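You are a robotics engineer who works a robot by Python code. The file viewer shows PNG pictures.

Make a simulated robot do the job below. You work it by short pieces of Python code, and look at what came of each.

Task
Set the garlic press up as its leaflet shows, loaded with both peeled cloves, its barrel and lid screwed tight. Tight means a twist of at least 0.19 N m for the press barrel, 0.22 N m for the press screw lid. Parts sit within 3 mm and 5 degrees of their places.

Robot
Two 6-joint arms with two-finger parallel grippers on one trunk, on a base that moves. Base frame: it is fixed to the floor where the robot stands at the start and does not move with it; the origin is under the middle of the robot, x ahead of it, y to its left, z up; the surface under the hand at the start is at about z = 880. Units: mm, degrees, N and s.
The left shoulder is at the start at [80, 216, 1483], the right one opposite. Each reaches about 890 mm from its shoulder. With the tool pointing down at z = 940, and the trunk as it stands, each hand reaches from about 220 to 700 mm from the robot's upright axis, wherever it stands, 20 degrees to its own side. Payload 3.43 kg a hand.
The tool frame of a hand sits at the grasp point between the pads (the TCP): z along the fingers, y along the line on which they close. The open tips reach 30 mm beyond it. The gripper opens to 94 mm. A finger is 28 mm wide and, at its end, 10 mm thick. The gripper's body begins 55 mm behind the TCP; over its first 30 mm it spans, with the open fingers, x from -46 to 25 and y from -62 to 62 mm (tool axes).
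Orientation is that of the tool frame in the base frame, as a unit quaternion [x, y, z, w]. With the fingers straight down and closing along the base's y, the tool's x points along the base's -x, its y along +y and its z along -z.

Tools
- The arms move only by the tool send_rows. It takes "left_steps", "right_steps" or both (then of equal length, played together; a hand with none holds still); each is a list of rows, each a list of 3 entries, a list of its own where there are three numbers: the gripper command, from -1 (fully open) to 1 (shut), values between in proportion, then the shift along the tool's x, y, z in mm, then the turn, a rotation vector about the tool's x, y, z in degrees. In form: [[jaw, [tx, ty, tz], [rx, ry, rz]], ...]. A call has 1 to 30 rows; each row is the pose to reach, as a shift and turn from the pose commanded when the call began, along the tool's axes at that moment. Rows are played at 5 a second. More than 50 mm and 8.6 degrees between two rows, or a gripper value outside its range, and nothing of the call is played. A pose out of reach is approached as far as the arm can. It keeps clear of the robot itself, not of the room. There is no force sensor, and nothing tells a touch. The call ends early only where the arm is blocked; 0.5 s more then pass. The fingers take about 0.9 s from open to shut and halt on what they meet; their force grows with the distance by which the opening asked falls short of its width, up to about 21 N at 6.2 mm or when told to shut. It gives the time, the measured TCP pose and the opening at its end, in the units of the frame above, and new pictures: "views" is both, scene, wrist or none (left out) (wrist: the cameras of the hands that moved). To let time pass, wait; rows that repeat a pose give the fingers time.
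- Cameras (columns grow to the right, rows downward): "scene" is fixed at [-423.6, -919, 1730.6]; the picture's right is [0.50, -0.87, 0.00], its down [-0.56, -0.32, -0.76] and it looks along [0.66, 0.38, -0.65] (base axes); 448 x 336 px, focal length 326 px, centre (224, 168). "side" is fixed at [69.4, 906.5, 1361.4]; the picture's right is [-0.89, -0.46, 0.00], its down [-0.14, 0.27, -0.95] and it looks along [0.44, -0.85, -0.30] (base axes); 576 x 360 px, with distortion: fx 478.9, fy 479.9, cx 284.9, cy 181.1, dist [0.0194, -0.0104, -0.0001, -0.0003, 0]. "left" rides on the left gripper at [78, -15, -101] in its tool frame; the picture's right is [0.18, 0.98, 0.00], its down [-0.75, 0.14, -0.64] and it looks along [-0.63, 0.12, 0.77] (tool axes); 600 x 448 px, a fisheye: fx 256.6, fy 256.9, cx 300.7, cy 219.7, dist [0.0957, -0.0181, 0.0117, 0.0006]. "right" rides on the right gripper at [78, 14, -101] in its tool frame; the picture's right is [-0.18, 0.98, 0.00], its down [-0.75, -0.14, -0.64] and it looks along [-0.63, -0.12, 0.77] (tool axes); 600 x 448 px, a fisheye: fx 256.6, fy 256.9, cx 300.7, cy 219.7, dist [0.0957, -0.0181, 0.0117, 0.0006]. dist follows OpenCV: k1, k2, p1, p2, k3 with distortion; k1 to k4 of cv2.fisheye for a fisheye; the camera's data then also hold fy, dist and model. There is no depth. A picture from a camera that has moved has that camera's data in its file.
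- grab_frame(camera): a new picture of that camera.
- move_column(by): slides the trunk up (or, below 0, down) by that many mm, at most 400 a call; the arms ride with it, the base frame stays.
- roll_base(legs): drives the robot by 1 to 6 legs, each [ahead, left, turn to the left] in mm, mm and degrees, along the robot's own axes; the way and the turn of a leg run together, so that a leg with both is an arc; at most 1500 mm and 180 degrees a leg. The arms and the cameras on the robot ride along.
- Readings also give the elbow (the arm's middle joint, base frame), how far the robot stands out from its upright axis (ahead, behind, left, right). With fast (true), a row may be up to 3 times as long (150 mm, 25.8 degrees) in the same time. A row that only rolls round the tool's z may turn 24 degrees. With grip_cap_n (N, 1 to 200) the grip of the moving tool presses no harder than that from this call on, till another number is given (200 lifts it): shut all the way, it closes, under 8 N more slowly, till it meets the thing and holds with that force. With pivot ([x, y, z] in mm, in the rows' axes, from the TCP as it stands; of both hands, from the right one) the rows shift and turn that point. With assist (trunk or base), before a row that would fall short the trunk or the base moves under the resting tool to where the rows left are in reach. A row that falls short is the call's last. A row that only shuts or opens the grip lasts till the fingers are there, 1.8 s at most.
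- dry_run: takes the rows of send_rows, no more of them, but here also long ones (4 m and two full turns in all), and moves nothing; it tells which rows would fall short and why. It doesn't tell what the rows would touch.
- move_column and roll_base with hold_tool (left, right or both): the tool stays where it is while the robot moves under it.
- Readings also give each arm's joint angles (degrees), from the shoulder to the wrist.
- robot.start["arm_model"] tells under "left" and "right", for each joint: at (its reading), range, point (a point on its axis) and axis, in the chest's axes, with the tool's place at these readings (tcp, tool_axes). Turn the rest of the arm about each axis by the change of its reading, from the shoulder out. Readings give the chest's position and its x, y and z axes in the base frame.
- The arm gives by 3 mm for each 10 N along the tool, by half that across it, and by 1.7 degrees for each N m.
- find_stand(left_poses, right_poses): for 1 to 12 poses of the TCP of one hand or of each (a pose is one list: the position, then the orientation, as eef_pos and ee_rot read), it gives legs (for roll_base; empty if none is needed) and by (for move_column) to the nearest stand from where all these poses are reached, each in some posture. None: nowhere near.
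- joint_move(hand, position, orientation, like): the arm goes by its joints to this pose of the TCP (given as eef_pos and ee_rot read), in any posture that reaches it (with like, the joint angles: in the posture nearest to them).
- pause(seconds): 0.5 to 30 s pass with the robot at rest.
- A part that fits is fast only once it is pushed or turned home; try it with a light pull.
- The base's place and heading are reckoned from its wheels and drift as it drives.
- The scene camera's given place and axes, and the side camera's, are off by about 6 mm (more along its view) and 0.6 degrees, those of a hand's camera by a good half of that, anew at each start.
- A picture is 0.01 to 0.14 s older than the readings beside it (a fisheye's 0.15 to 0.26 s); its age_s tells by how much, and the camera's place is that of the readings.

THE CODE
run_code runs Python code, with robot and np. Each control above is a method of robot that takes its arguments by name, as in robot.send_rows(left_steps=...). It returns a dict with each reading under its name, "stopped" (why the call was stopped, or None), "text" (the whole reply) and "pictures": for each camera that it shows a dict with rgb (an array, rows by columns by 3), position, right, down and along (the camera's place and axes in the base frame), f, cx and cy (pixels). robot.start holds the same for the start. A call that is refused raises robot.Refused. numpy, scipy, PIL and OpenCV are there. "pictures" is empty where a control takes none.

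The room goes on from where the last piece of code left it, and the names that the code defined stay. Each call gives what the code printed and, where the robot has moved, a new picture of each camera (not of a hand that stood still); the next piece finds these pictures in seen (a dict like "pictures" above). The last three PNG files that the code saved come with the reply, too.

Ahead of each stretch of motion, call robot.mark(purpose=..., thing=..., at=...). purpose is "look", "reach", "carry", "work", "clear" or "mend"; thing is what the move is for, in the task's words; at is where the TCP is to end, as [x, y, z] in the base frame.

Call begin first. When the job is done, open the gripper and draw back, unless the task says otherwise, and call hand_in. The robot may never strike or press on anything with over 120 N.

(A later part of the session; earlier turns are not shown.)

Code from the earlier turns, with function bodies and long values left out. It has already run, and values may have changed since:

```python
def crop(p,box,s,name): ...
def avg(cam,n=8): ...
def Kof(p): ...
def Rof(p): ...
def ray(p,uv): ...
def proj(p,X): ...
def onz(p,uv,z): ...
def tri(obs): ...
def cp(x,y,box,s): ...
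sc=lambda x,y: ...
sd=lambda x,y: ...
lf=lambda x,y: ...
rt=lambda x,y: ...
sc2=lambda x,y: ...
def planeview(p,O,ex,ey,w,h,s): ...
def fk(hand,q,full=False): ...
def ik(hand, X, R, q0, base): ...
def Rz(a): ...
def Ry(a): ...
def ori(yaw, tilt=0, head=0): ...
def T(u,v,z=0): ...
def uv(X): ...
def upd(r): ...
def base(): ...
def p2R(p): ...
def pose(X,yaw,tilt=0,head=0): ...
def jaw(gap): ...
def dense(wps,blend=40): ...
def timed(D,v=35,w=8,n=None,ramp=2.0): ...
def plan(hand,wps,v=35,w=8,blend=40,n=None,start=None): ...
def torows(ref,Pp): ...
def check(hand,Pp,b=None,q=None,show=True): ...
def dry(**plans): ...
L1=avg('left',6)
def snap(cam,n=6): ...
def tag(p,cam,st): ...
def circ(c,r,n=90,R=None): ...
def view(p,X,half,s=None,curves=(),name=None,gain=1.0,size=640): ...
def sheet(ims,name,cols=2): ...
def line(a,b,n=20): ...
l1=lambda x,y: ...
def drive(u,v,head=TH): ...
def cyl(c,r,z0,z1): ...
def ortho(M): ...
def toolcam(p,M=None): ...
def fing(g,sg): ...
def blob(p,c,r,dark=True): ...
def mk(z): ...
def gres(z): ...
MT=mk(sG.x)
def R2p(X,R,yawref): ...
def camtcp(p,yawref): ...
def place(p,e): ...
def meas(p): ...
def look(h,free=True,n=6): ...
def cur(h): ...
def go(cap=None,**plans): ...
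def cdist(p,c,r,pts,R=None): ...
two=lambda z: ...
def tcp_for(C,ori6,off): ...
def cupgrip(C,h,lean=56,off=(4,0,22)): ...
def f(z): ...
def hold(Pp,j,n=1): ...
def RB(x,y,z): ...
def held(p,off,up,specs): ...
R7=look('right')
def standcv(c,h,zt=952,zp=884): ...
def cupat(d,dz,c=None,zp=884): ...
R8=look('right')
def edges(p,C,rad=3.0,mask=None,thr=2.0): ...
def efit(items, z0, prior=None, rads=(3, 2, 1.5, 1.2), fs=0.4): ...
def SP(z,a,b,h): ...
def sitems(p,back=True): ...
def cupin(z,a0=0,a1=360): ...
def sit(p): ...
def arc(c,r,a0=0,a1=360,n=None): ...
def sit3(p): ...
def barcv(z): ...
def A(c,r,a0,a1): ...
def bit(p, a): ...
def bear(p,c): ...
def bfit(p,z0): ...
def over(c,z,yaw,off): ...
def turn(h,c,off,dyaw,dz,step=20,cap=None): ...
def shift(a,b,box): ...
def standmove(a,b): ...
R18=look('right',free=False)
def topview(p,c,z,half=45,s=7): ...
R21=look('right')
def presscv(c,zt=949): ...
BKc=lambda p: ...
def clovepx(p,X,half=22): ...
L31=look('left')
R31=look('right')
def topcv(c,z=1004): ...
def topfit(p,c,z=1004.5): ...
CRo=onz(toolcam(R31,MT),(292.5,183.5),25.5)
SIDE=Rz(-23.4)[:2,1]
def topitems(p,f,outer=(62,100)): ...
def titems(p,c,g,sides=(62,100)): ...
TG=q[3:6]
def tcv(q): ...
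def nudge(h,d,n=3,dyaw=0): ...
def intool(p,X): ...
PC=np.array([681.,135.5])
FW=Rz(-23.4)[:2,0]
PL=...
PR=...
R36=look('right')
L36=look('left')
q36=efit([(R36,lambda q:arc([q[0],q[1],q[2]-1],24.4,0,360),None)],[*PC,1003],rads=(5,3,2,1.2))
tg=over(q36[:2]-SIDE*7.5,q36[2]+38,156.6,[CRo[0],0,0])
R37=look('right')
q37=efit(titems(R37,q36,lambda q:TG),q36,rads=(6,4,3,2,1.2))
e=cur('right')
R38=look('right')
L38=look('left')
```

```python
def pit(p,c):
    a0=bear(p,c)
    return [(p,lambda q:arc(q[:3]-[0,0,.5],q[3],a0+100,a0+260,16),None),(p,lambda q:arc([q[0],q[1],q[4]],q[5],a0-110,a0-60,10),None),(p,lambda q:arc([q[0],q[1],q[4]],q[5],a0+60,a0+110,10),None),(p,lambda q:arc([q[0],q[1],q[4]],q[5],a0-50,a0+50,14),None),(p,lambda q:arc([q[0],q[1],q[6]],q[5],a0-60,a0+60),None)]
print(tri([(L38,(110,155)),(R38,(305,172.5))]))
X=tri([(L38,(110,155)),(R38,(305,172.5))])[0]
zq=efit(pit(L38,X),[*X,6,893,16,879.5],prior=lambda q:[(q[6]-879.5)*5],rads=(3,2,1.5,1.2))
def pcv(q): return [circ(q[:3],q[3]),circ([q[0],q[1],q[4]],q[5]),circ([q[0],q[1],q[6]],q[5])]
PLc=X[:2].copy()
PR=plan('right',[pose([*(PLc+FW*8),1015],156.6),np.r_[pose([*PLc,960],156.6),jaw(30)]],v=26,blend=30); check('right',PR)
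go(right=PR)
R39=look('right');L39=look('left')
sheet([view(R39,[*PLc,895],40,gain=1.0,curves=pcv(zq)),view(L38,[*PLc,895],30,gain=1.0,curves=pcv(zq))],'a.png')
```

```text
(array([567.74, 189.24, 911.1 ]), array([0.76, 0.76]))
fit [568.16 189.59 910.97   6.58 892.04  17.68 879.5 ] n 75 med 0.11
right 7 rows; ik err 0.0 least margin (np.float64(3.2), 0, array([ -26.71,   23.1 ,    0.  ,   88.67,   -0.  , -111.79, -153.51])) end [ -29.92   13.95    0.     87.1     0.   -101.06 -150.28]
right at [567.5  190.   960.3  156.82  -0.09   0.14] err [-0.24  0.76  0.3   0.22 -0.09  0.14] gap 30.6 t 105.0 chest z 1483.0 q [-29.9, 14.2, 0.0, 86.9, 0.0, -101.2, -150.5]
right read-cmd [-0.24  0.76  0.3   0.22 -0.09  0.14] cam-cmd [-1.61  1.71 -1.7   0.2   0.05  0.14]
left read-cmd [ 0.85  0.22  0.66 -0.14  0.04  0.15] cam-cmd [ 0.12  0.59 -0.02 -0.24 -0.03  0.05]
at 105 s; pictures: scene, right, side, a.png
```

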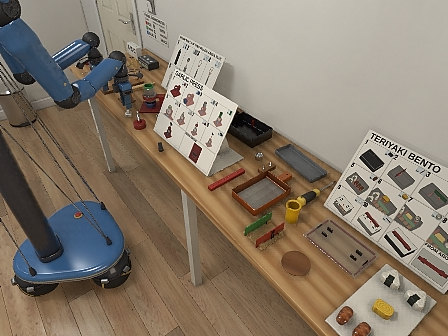

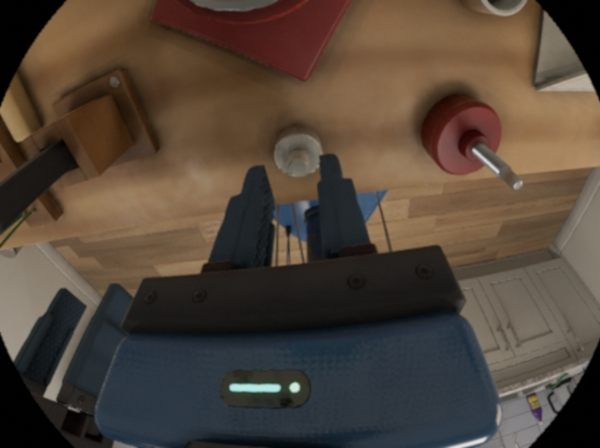

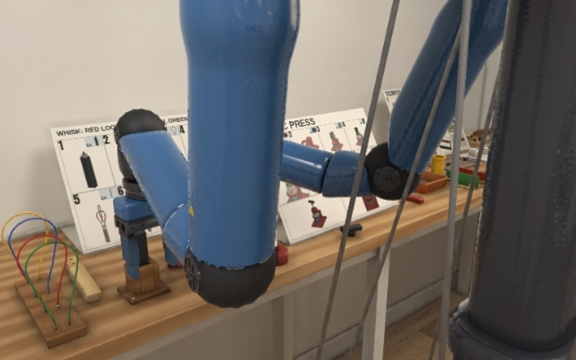

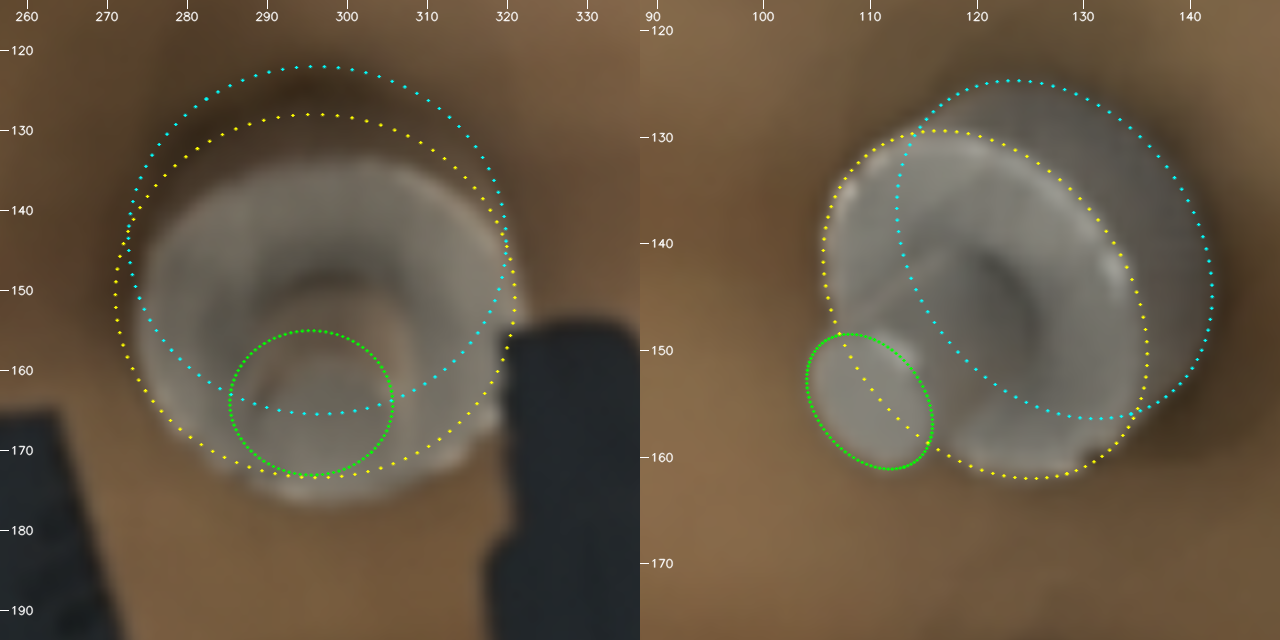

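```python
a0=bear(R39,PLc)
q=efit([(R39,lambda q:arc([q[0],q[1],892],q[2],a0-80,a0+80),None),(R39,lambda q:arc([q[0],q[1],892],q[2],a0+80,a0+200),None)],[*(zq[:2]-FW*3.3-SIDE*1.3),17],rads=(3,2,1.2))
PLc=q[:2].copy(); print(intool(R39,[*PLc,892]))
PR=plan('right',[np.r_[pose([*PLc,931],156.6),jaw(26)]],v=12)
go(right=hold(PR,1,1),cap=12)
R40=look('right',free=False);L40=look('left')
sheet([view(R40,[297,175],45,gain=1.2),view(L40,[*PLc,905],40,gain=1.2)],'a.png')
```

```text
fit [564.69 190.16  17.41] n 55 med 0.18
[-2.8   0.54 67.83]
right at [565.2  189.6  930.7  156.68  -0.27  -0.18] err [ 0.51 -0.56 -0.3   0.08 -0.27 -0.18] gap 13.1 t 108.3 chest z 1483.0 q [-30.2, 13.5, 0.0, 82.8, -0.3, -96.0, -150.2]
right read-cmd [ 0.51 -0.56 -0.3   0.08 -0.27 -0.18] cam-cmd [ 0.5   1.48  0.17  0.09 -0.2  -0.07]
left read-cmd [ 0.83  0.12  0.58 -0.09  0.04  0.12] cam-cmd [-0.02  0.4  -0.11 -0.18 -0.03  0.04]
at 108 s; pictures: scene, right, side, a.png
```

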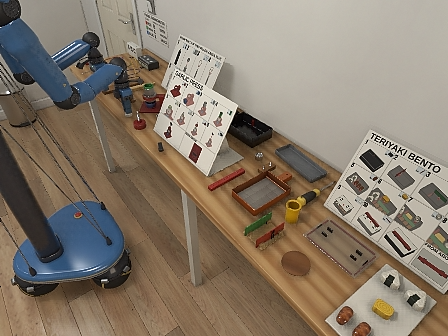

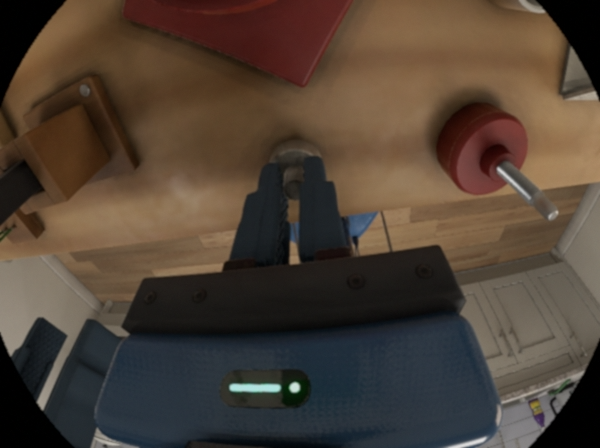

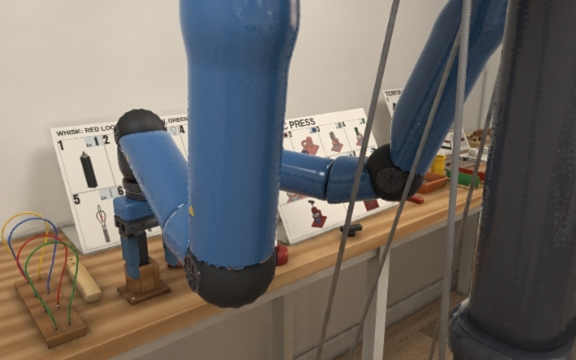

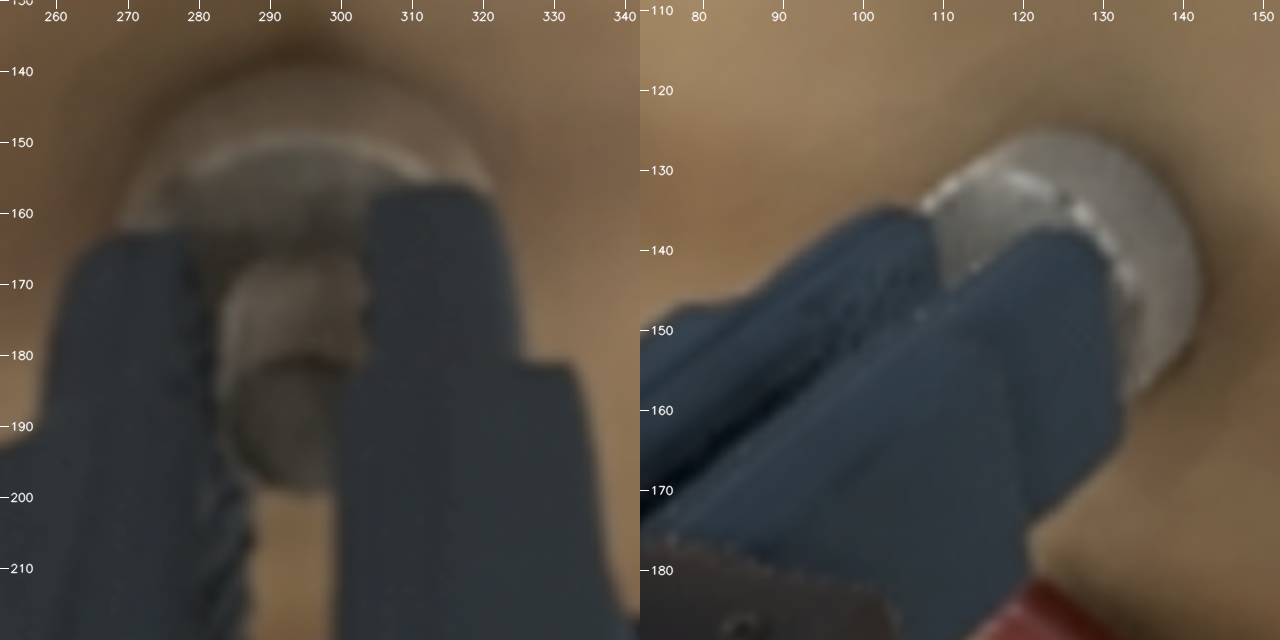

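```python
R40t=toolcam(R40,MT)
for z in (17,19,21,23): print(z,onz(R40t,(293.3,189.7),z))
def fingW(e,g,sg,dy=0):
    y=sg*(g/2+dy); P_=np.vstack([line([13.5,y,0],[13.5,y,30],16),line([13.5,y,30],[-13.5,y,30],14),line([-13.5,y,30],[-13.5,y,0],16)]); return P_@p2R(e).T+e[:3]
ims=[]
for x,z in [(1.5,20),(0,22.5)]:
    e=R40['e'].copy(); e[:3]=zq[:3]-p2R(e)@[x,0,z]
    ims.append(view(place(L40,L38['e']),[*PLc,905],40,gain=1.5,curves=[fingW(e,13.1,1),fingW(e,13.1,-1),fingW(e,13.1,-1,8)]+pcv(zq)))
    ims.append(view(R40t,[297,175],45,gain=1.5,curves=[circ([x,0,z],6.5),circ([x,0,z+19],17.3),circ([x,0,z+31.5],17.3)]))
sheet(ims,'a.png')
```

```text
17 [ 1.89 -0.63 17.  ]
19 [ 0.6  -0.94 19.  ]
21 [-0.68 -1.25 21.  ]
23 [-1.97 -1.56 23.  ]
at 108 s; pictures: a.png
```

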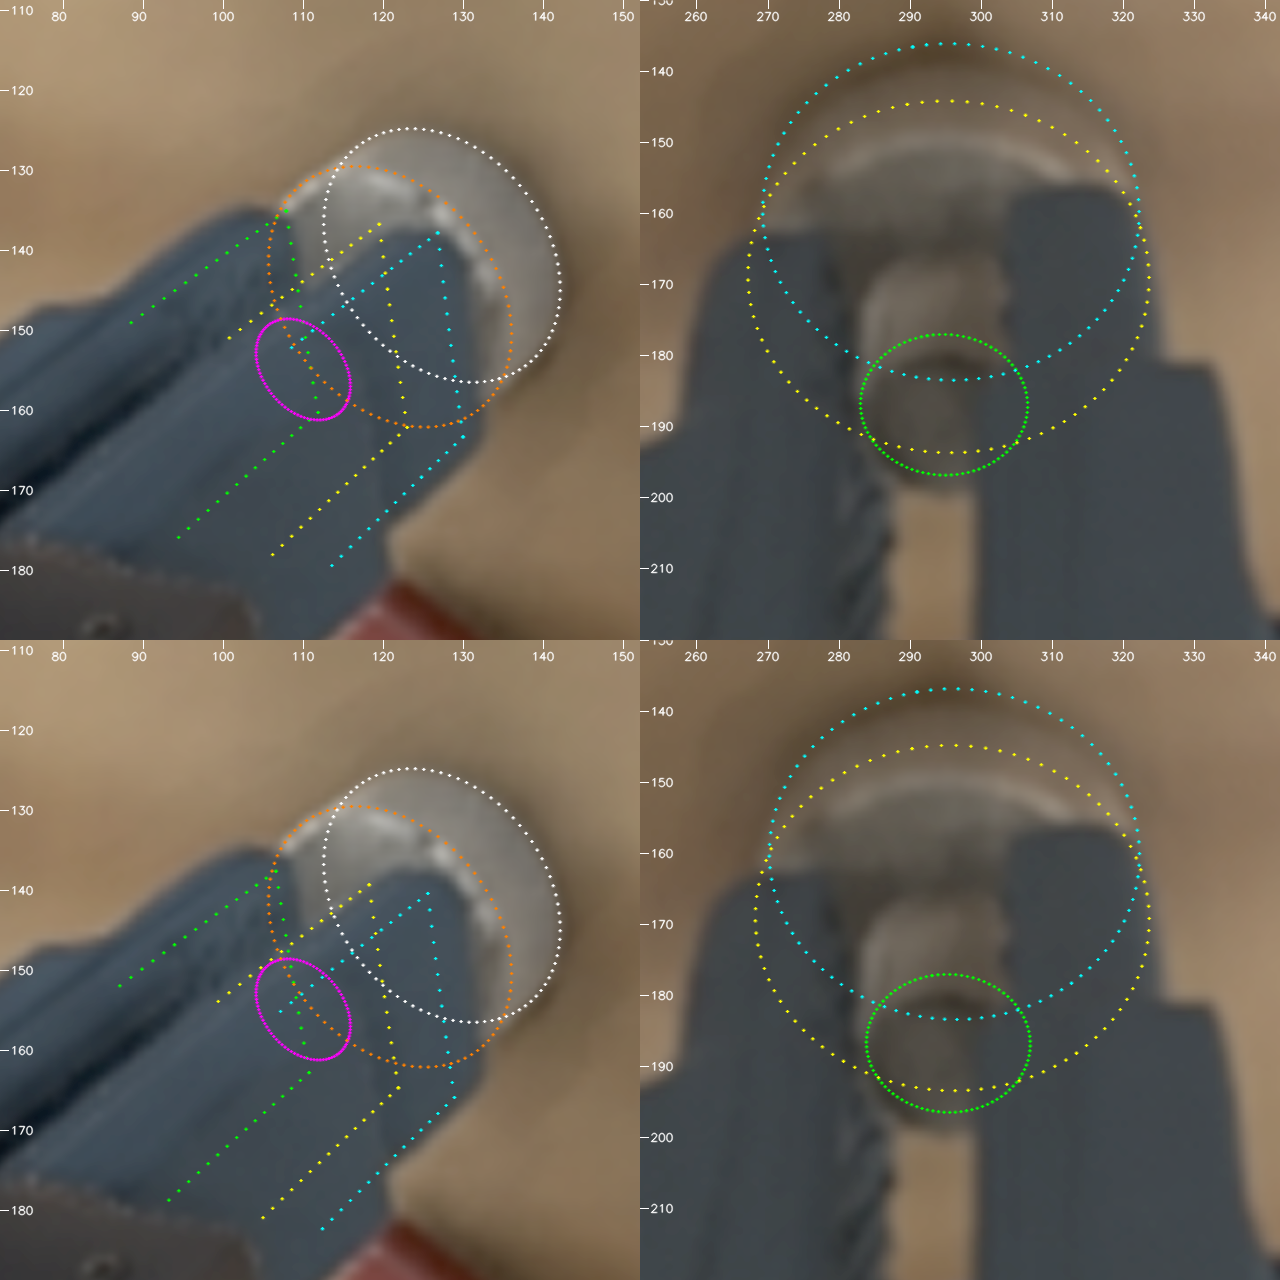

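```python
PLo=np.array([.7,-.9,0]); r0=cur('right')
tg=over(q37,1061,156.6,PLo)
PR=plan('right',[pose([*(r0[:2]+FW*15),1010],156.6),pose([*(q37[:2]-FW*55),1062],156.6,2,-23),tg+[0,0,4,0,0,0],tg],v=26,blend=[40,25,6]); check('right',PR)
print([(round(float(np.linalg.norm(p[:2]-q37[:2]))),round(p[2]-50)) for p in PR])
robot.mark(purpose='carry',thing='plunger',at=[*q37[:2],1036])
go(right=PR)
R41=look('right');L41=look('left'); q41=efit(titems(R41,q37,lambda q:TG),q37,rads=(6,4,3,2,1.2)); print('basket top in tool',intool(R41,q41))
sheet([view(R41,[297,155],60,curves=tcv(q41)+held(R41,PLo+[0,0,50.3],[0,0,-1],[(0,17.3)]),gain=1.3),view(L41,[*PC,1005],45,gain=1.3)],'a.png')
```

```text
right 11 rows; ik err 0.0 least margin (np.float64(3.4), 6, array([ -26.65,   23.71,    0.  ,   89.29,   -0.73, -111.63, -153.83])) end [ -23.27   34.44    0.     73.14   -0.   -107.59 -156.93]
[(124, 887), (121, 904), (117, 927), (109, 949), (98, 969), (83, 986), (65, 1002), (44, 1011), (21, 1014), (4, 1015), (1, 1011)]
right at [ 678.4   137.3  1061.2   156.82   -0.     -0.58] err [ 0.65 -0.11  0.2   0.22 -0.   -0.58] gap 13.1 t 110.9 chest z 1483.0 q [-23.1, 34.5, 0.0, 73.6, 0.0, -107.5, -157.2]
right read-cmd [ 0.65 -0.11  0.2   0.22 -0.   -0.58] cam-cmd [-0.59 -0.31 -0.05  0.19  0.07 -0.44]
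left read-cmd [ 0.53  0.05  0.52 -0.06  0.04  0.1 ] cam-cmd [-0.31  0.44 -0.16 -0.15 -0.03  0.01]
fit [ 679.59  136.75 1016.07] n 40 med 0.3
basket top in tool [ 1.83 -0.13 44.95]
at 111 s; pictures: scene, right, side, a.png
```

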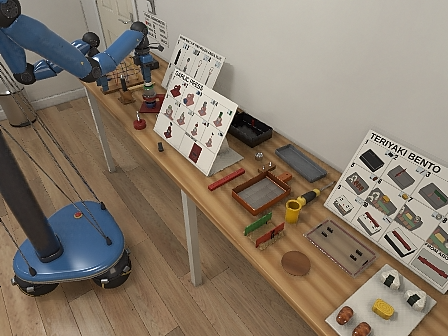

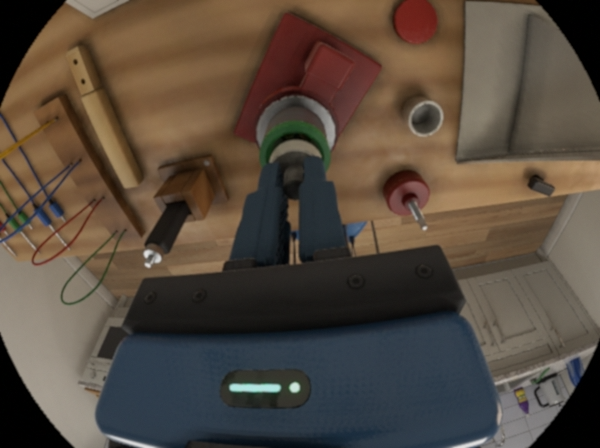

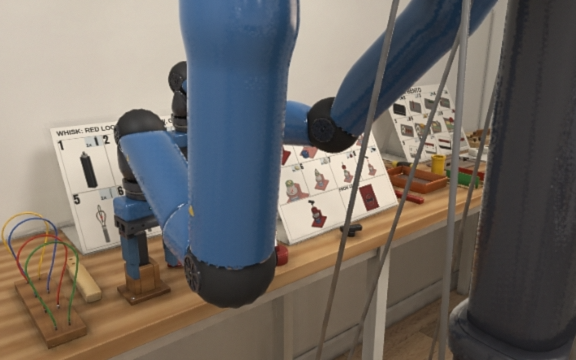

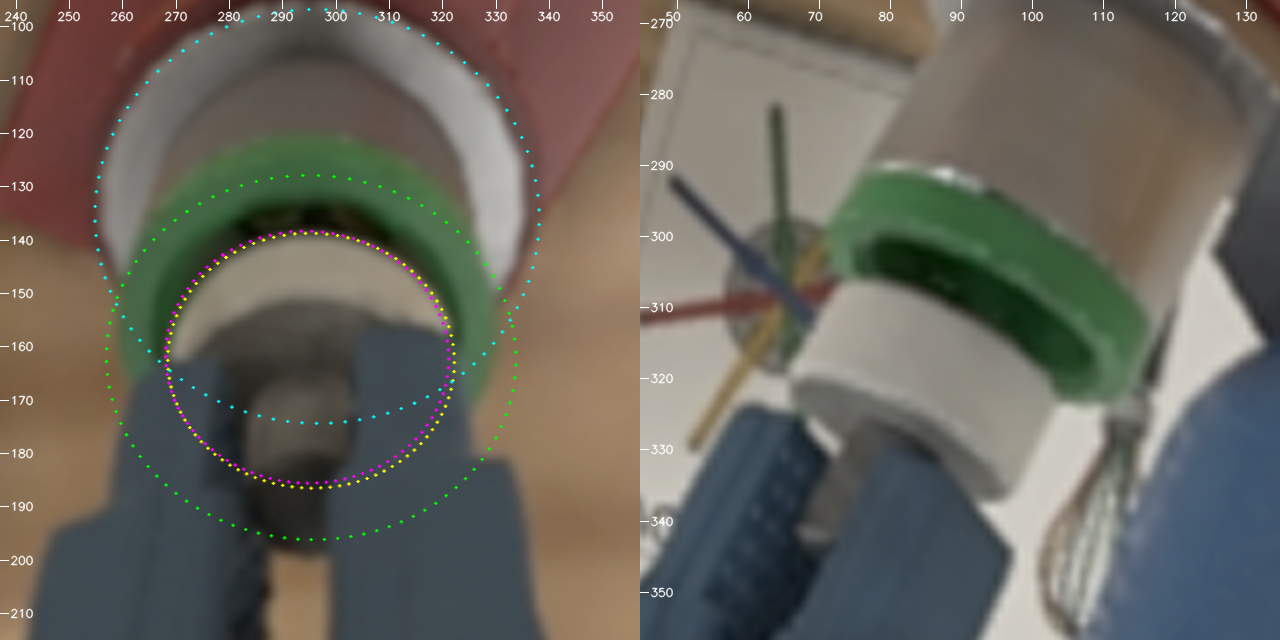

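```python
q41=efit(titems(R41,q37,lambda q:TG),[q37[0],q37[1],1002.5],rads=(2.2,2,1.5,1.2)); print('basket top in tool',intool(R41,q41))
def silh(p,c,r,z0,z1,sg,n=10):
    d=p['position'][:2]-np.array(c[:2]); D=np.linalg.norm(d); a=np.arctan2(d[1],d[0])+sg*np.arccos(r/D)
    return line([c[0]+r*np.cos(a),c[1]+r*np.sin(a),z0],[c[0]+r*np.cos(a),c[1]+r*np.sin(a),z1],n)
aL=bear(L41,PC); VL=np.array([np.cos(np.radians(aL)),np.sin(np.radians(aL))]); NL=np.array([-VL[1],VL[0]])
def lc(q): return PC+NL*q[0]
qa=efit([(L41,lambda q:silh(L41,lc(q),q[2],q[1]-6.5,q[1]-1,1),None),(L41,lambda q:silh(L41,lc(q),q[2],q[1]-6.5,q[1]-1,-1),None),(L41,lambda q:arc([*lc(q),q[1]-7.7],q[2],aL-60,aL+60),None)],[0,1004,24.4],rads=(4,3,2,1.2))
qb=efit([(L41,lambda q:silh(L41,lc(q),q[2],q[1]+3,q[1]+11,1),None),(L41,lambda q:silh(L41,lc(q),q[2],q[1]+3,q[1]+11,-1),None),(L41,lambda q:arc([*lc(q),q[1]],q[2],aL-40,aL+40),None)],[0,1012,17.3],rads=(4,3,2,1.2))
print('NL',NL,'plunger - basket along NL',qb[0]-qa[0],'gap',qb[1]-qa[1])
d=(R41['e'][:3]+p2R(R41['e'])@(PLo+[0,0,50.3])-q41); print('from right cam',d,d[:2]@NL)
sheet([view(R41,[297,155],60,curves=tcv(q41),gain=1.3),view(L41,[*PC,1005],45,gain=1.3,curves=[circ([*lc(qa),qa[1]],qa[2]),circ([*lc(qa),qa[1]-7.7],qa[2]),circ([*lc(qb),qb[1]],qb[2]),circ([*lc(qb),qb[1]+12.5],qb[2])])],'a.png')
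```

```text
fit [ 678.52  138.6  1001.28] n 60 med 0.24
basket top in tool [ 0.08 -1.39 59.74]
fit [  -3.27 1004.14   26.08] n 41 med 0.2
fit [  -0.04 1009.94   17.6 ] n 36 med 0.1
NL [-0.83 -0.56] plunger - basket along NL 3.2321591639567053 gap 5.802234017019941
from right cam [ 0.35 -0.69  9.45] 0.09845319417969893
at 111 s; pictures: a.png
```

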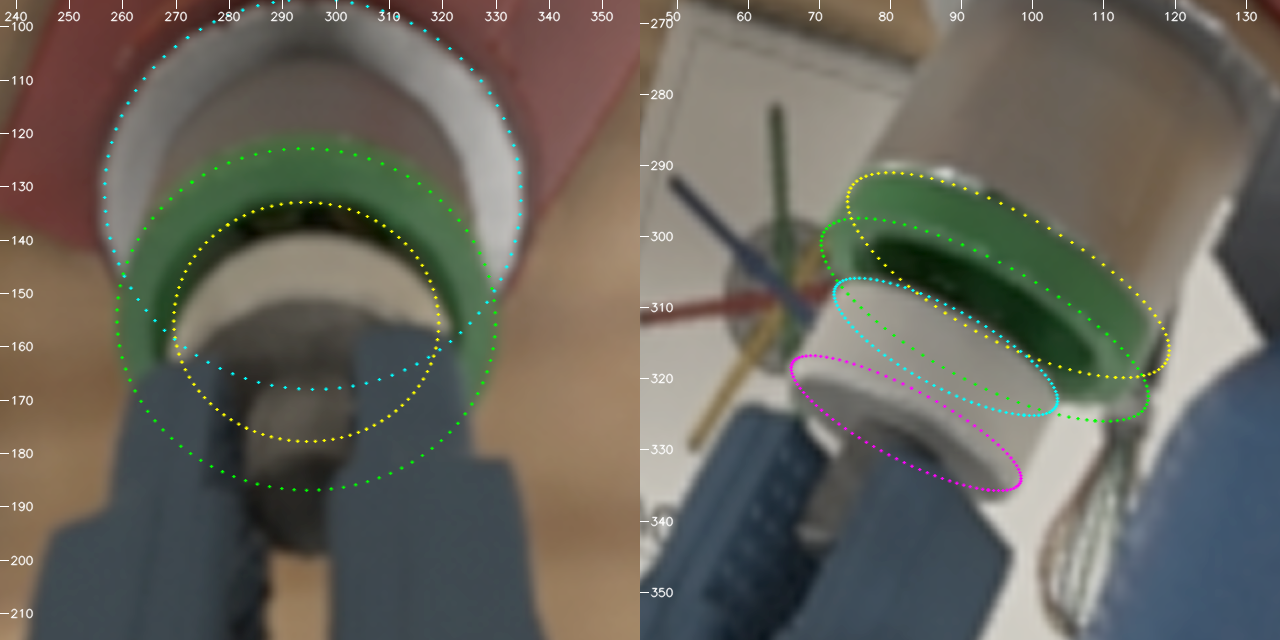

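```python
nudge('right',[.7,-.6,16],n=5)
R42=look('right',free=False);L42=look('left')
sheet([view(R42,[297,165],60,gain=1.3),view(L42,[*PC,1005],45,gain=1.3)],'a.png')
```

```text
right at [ 680.1   137.1  1045.5   156.93   -0.11    0.02] err [ 1.42 -0.53  0.48  0.28 -0.12  0.15] gap 13.1 t 112.4 chest z 1483.0 q [-23.3, 34.5, 0.0, 70.5, -0.3, -104.9, -157.1]
right read-cmd [ 1.42 -0.53  0.48  0.28 -0.12  0.15] cam-cmd [ 0.9   0.62  0.16  0.05 -0.19  0.06]
left read-cmd [ 0.6  -0.01  0.47 -0.03  0.03  0.09] cam-cmd [-0.14  0.38 -0.21 -0.12 -0.03 -0.  ]
at 112 s; pictures: scene, right, side, a.png
```

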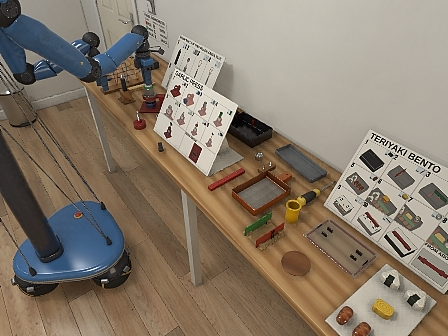

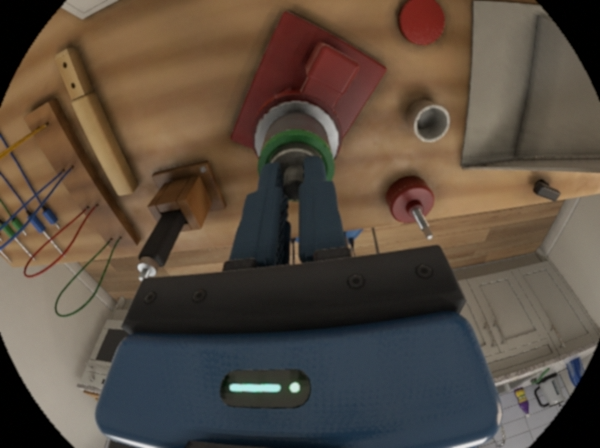

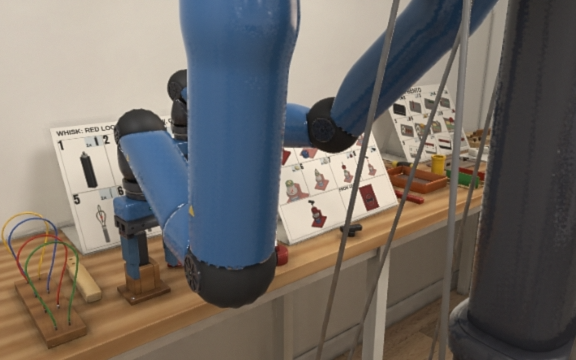

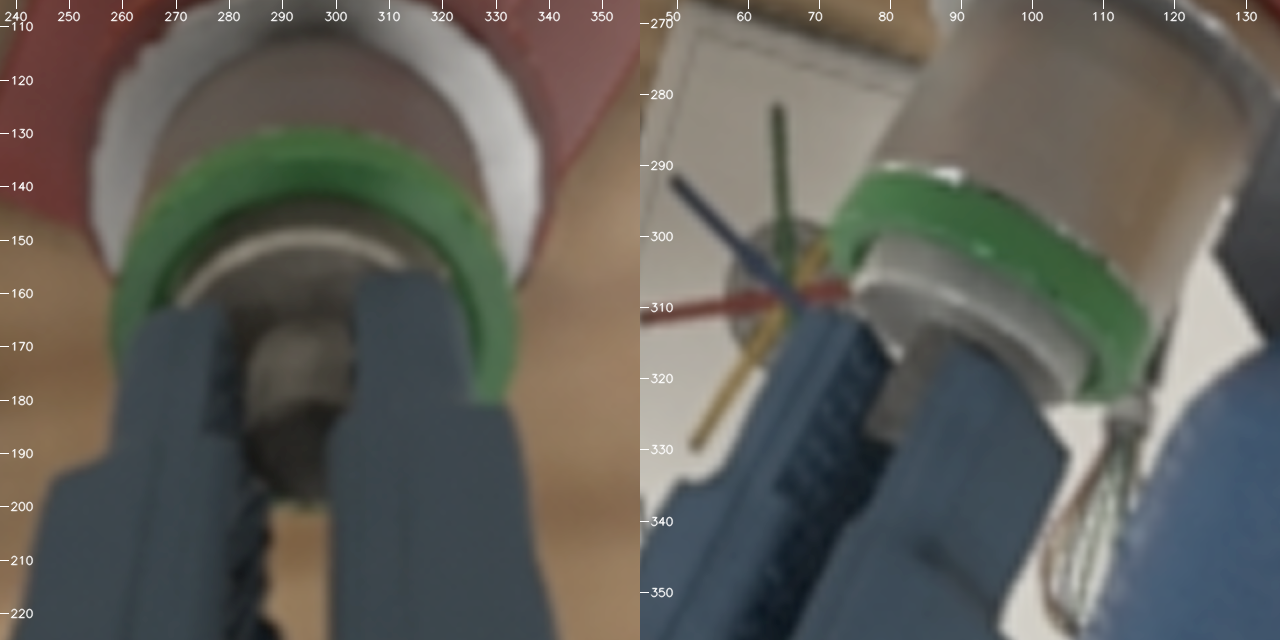

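```python
e=cur('right'); t=e+[0,0,-7.5,0,0,0]
Pp=plan('right',[t],n=3); go(right=hold(Pp,jaw(26),3))
print(intool(R42,q41))
robot.mark(purpose='reach',thing='press screw lid',at=[515,73,918])
go(right=plan('right',[t+[0,0,12,0,0,0],np.r_[pose([*(q41[:2]-FW*66-SIDE*12),1048],156.6),jaw(50)]],v=24,blend=8))
R43=look('right');L43=look('left')
sheet([view(R43,[*q41[:2],990],50,gain=1.6),view(L43,[*PC,1005],45,gain=1.3),view(R43,[515,73,915],45,gain=1.3),view(L43,[515,73,915],45,gain=1.3)],'a.png')
```

```text
right at [ 679.3   137.4  1038.4   156.93   -0.22    0.05] err [ 0.62 -0.23  0.88  0.28 -0.23  0.17] gap 26.1 t 114.1 chest z 1483.0 q [-23.3, 34.3, 0.0, 69.6, -0.3, -103.8, -157.1]
[-1.64 -0.43 44.06]
right at [ 612.9   154.8  1048.7   156.68    0.11   -0.02] err [-0.28  1.    0.7   0.08  0.11 -0.02] gap 52.9 t 116.2 chest z 1483.0 q [-25.1, 23.5, 0.0, 89.3, 0.2, -112.7, -155.2]
right read-cmd [-0.28  1.    0.7   0.08  0.11 -0.02] cam-cmd [-0.9   1.06  1.11  0.04  0.29 -0.1 ]
left read-cmd [ 0.54 -0.06  0.44 -0.01  0.03  0.08] cam-cmd [-0.2   0.33 -0.25 -0.11 -0.03 -0.01]
at 116 s; pictures: scene, right, side, a.png
```

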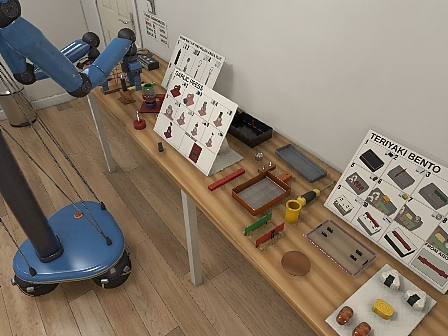

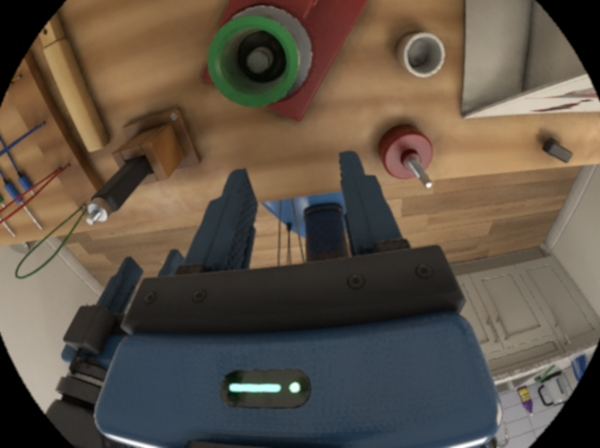

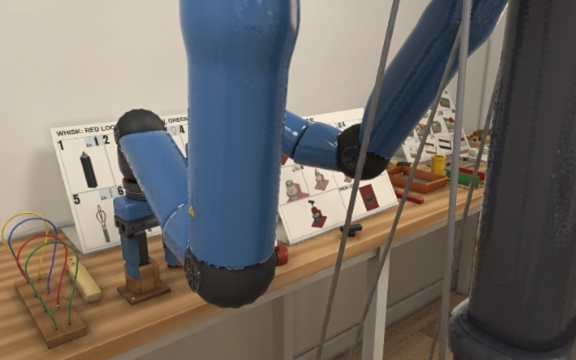

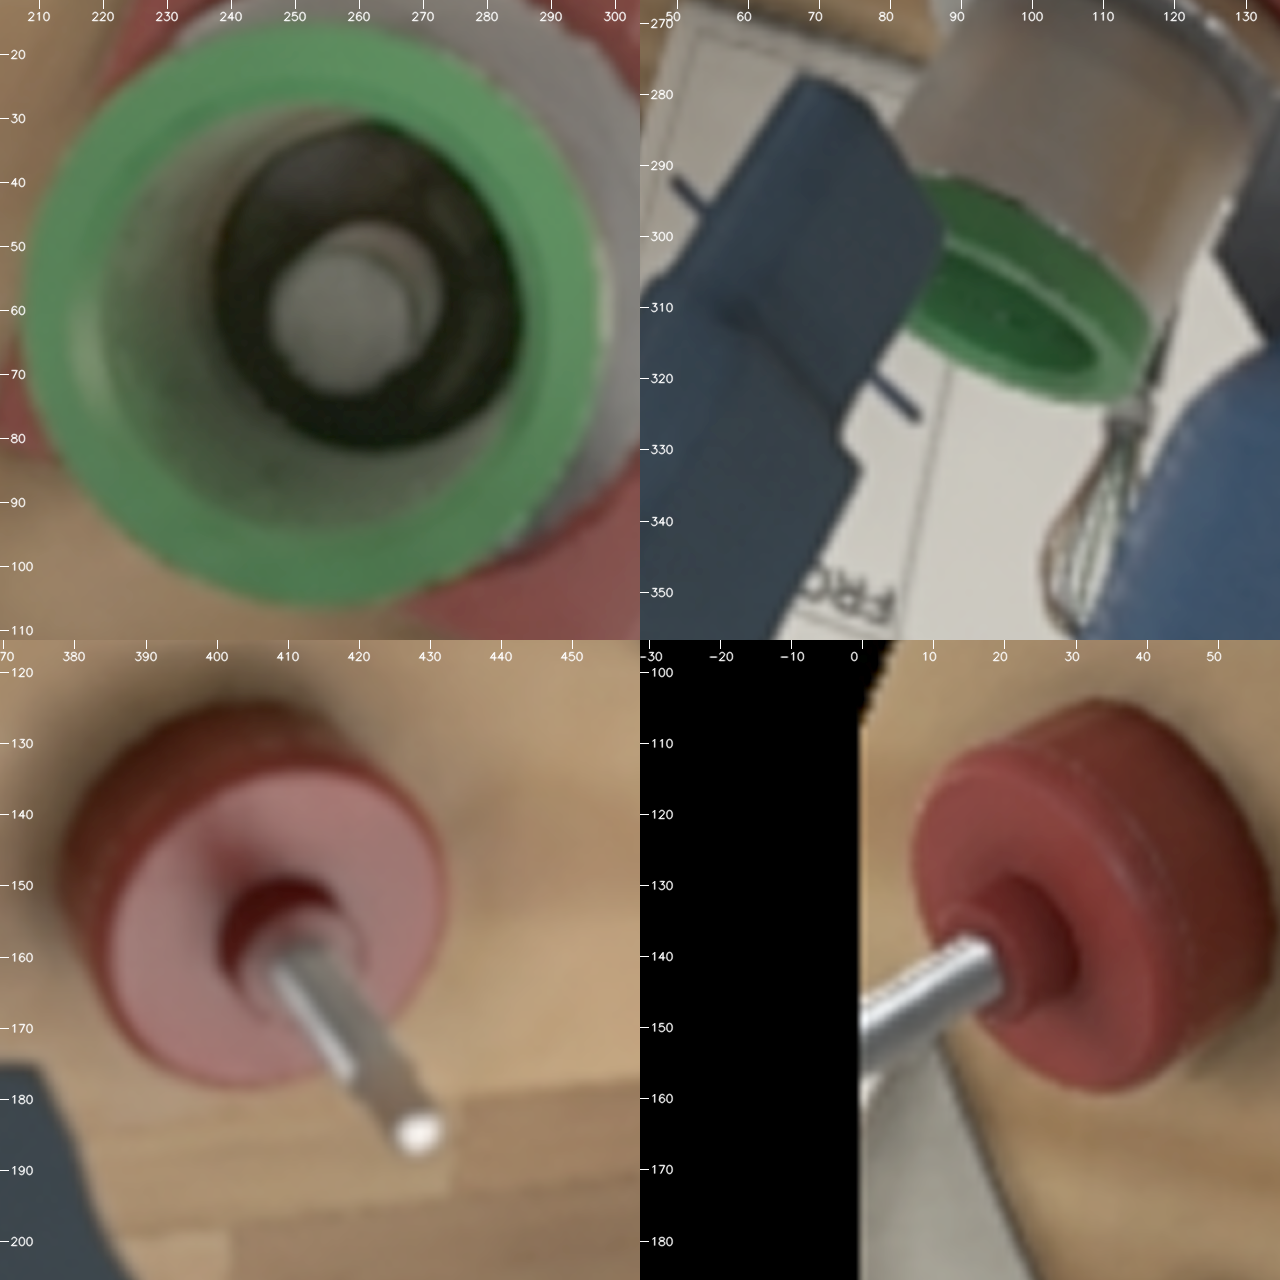

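```python
def auto(p,X,half,guess=None,size=400,gain=1.2): return view(p,guess if guess is not None else X,half,size=size,gain=gain)
sheet([auto(R40,None,22,(540,203)),auto(R39,None,22,(505,173)),auto(R21,None,22,(412,117)),auto(R8,None,22,(562,168)),auto(R31,None,22,(572,107)),auto(L1,None,22,(116,78)),auto(L31,None,22,(125,222)),auto(R7,None,22,(371,140)),auto(R18,None,22,(80,180))],'a.png',3)
LD=np.array([515.3,73.])
def lit(p,c):
    a0=bear(p,c)
    return [(p,lambda q:arc([q[0],q[1],q[2]-.7],q[3]-.3,a0+100,a0+150),None),(p,lambda q:arc([q[0],q[1],q[2]-.7],q[3]-.3,a0-150,a0-100),None),(p,lambda q:arc([q[0],q[1],q[4]],q[3],a0-60,a0+60),None)]
zl=efit(lit(R43,LD)+lit(L43,LD),[*LD,905,29,880],rads=(4,3,2,1.2))
zl2=efit(lit(R40,LD),[*LD,905,29,880],prior=lambda q:[(q[4]-zl[4])*10],rads=(4,3,2,1.2))
def lcv(q): return [circ(q[:3],q[3]),circ([q[0],q[1],q[4]],q[3]),line([q[0],q[1],q[2]],[q[0],q[1],958])]
sheet([view(R43,[515,73,915],45,gain=1.3,curves=lcv(zl)),view(L43,[515,73,915],45,gain=1.3,curves=lcv(zl)),view(R40,[515,73,915],75,gain=1.3,curves=lcv(zl2))],'b.png',3)
```

```text
fit [515.51  76.   904.84  28.52 879.07] n 75 med 0.21
fit [513.03  74.   898.77  31.7  879.07] n 29 med 0.21
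at 116 s; pictures: a.png, b.png
```

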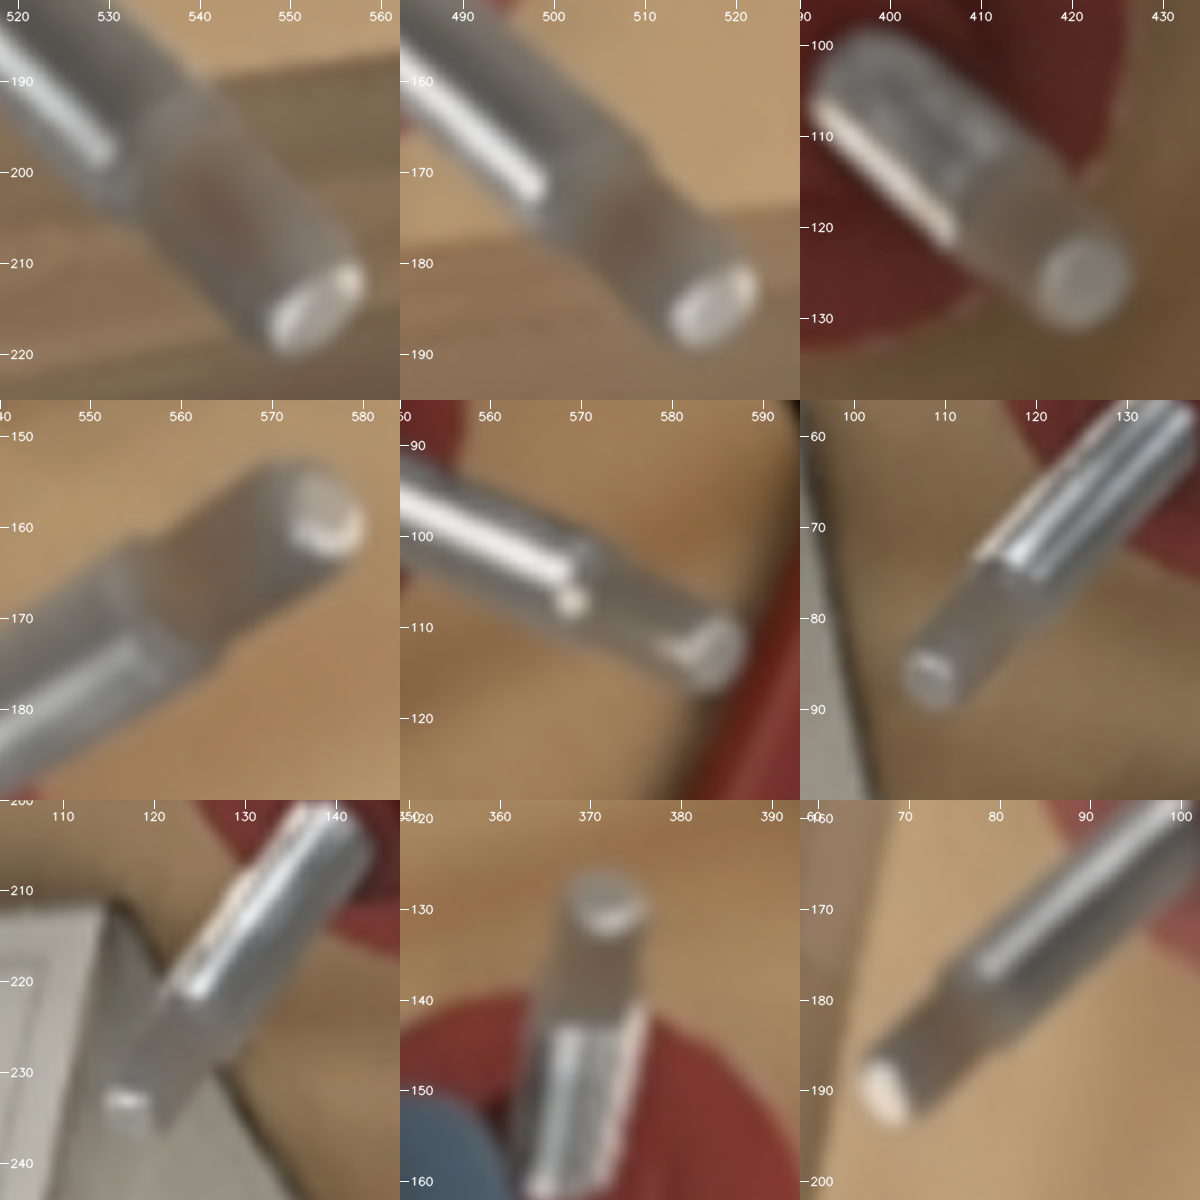

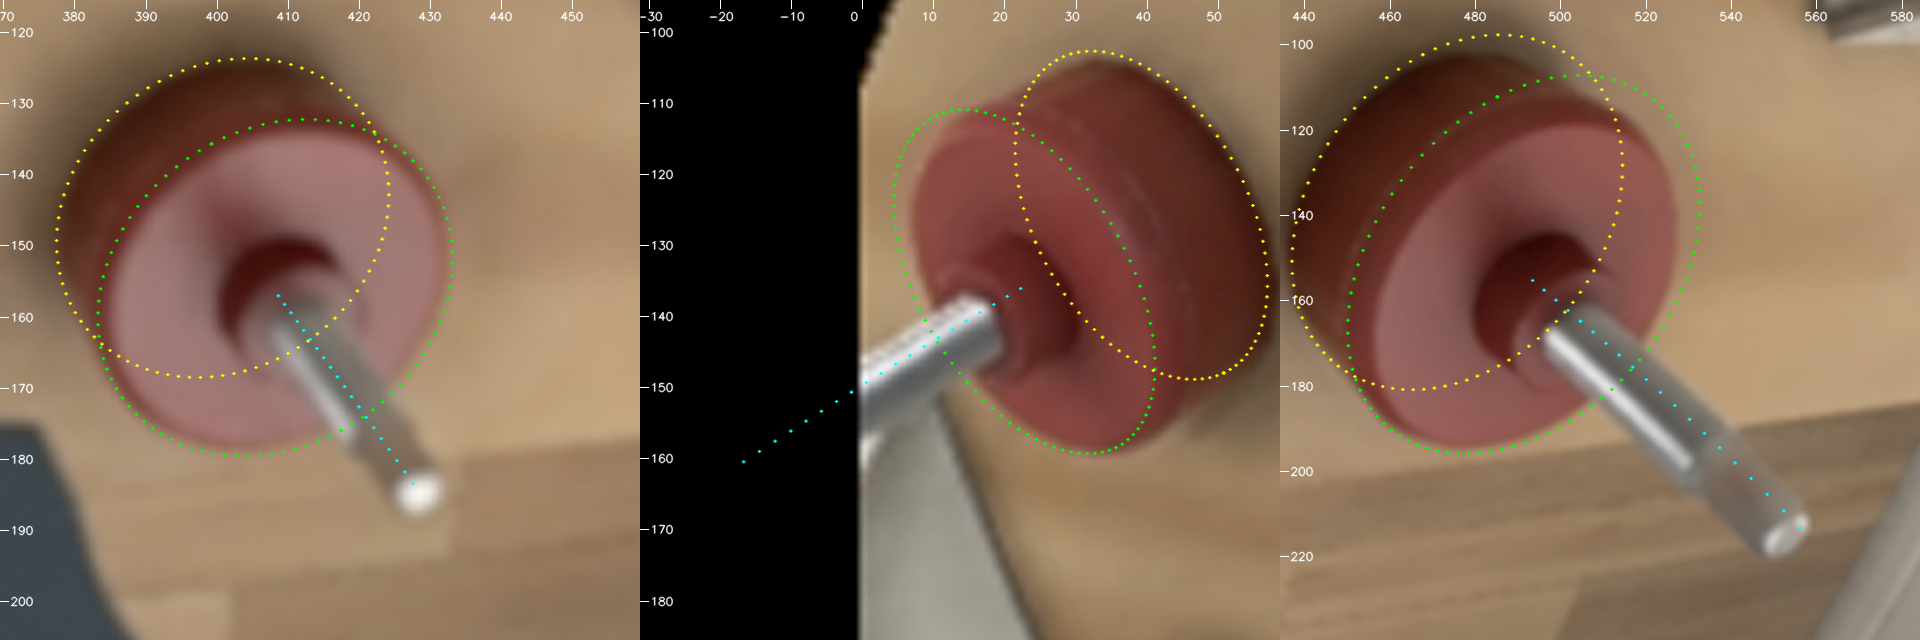

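```python
LD=np.array([514.5,75.5])
PR=plan('right',[np.r_[pose([*(LD+[14,10]),1012],156.6),jaw(76)],pose([*LD,948],156.6)],v=26,blend=40); check('right',PR)
print([(round(float(np.linalg.norm(p[:2]-LD))),round(p[2]-30)) for p in PR])
go(right=PR)
R44=look('right');L44=look('left')
view(R44,[*LD,910],70,gain=1.3,curves=lcv([*LD,905,28.3,879]),name='a.png');
```

```text
right 9 rows; ik err 0.0 least margin (np.float64(2.0), 2, array([ -21.49,   17.  ,    0.  ,   95.98,    0.03, -112.98, -158.71])) end [ -14.05    5.74    0.     95.68   -0.   -101.44 -166.16]
[(120, 1016), (102, 1010), (79, 1002), (55, 994), (32, 984), (15, 966), (7, 942), (2, 924), (0, 918)]
right at [513.4   76.   947.9  156.35  -0.09   0.14] err [-1.1   0.5  -0.1  -0.25 -0.09  0.14] gap 75.6 t 118.7 chest z 1483.0 q [-13.9, 5.9, 0.0, 95.7, -0.1, -101.7, -166.1]
right read-cmd [-1.1   0.5  -0.1  -0.25 -0.09  0.14] cam-cmd [-0.21 -0.14 -0.4  -0.17 -0.02  0.1 ]
left read-cmd [ 0.5  -0.09  0.42  0.    0.03  0.07] cam-cmd [-0.25  0.3  -0.37 -0.09 -0.03 -0.02]
at 119 s; pictures: scene, right, side, a.png
```

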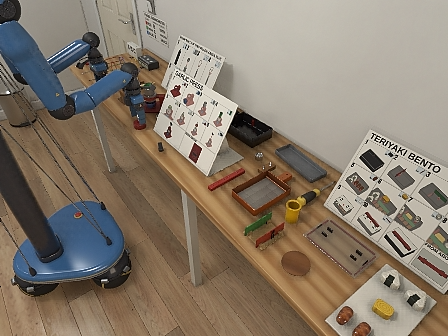

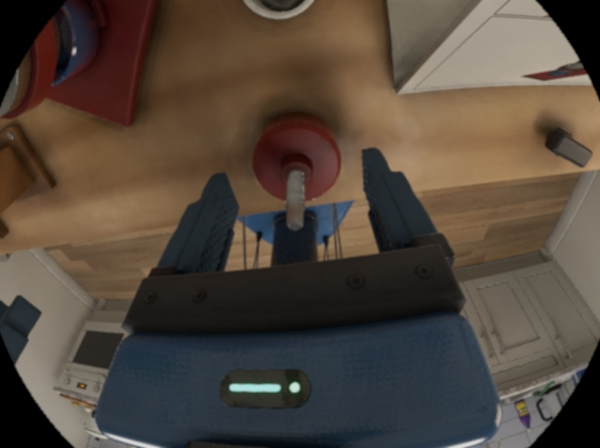

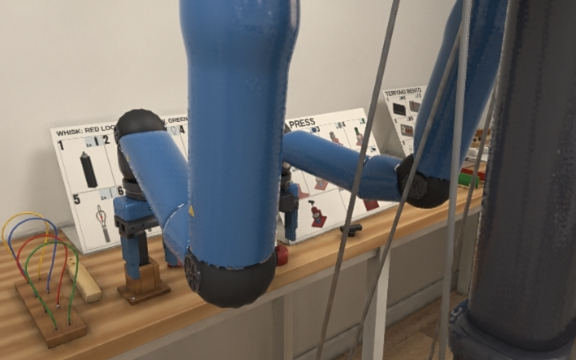

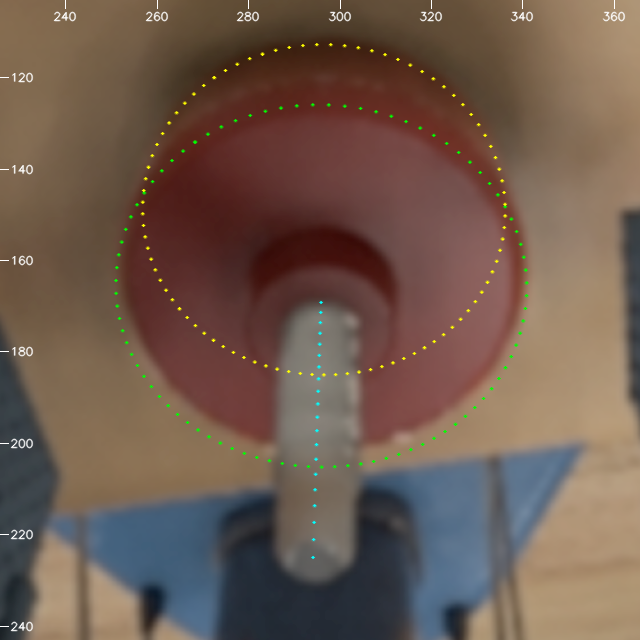

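```python
e=cur('right'); t=e.copy(); t[:3]+=p2R(e)@np.array([.3,.5,32.5])
go(right=hold(plan('right',[np.r_[t,jaw(72)]],v=12),1,1),cap=7)
R45=look('right',free=False);L45=look('left')
R45t=toolcam(R45,MT)
sheet([view(R45t,[297,190],80,gain=1.4,curves=[circ([0,0,11],26.7),circ([0,0,36.5],28.4),line([0,0,11],[0,0,-43])]),view(R45t,[297,190],80,gain=1.4),view(L45,[*LD,905],45,gain=1.3)],'a.png',3)
```

```text
right at [513.6   74.8  916.7  156.46  -0.09   0.14] err [-0.8  -0.16  1.26 -0.09 -0.08  0.11] gap 58.2 t 121.5 chest z 1483.0 q [-13.9, 5.9, 0.0, 89.9, -0.1, -96.1, -166.2]
right read-cmd [-0.8  -0.16  1.26 -0.09 -0.08  0.11] cam-cmd [-0.32  0.04 -0.28 -0.09  0.04  0.18]
left read-cmd [ 0.57 -0.22  0.41  0.01  0.03  0.06] cam-cmd [-0.18  0.08 -0.38 -0.08 -0.03 -0.02]
at 122 s; pictures: scene, right, side, a.png
```

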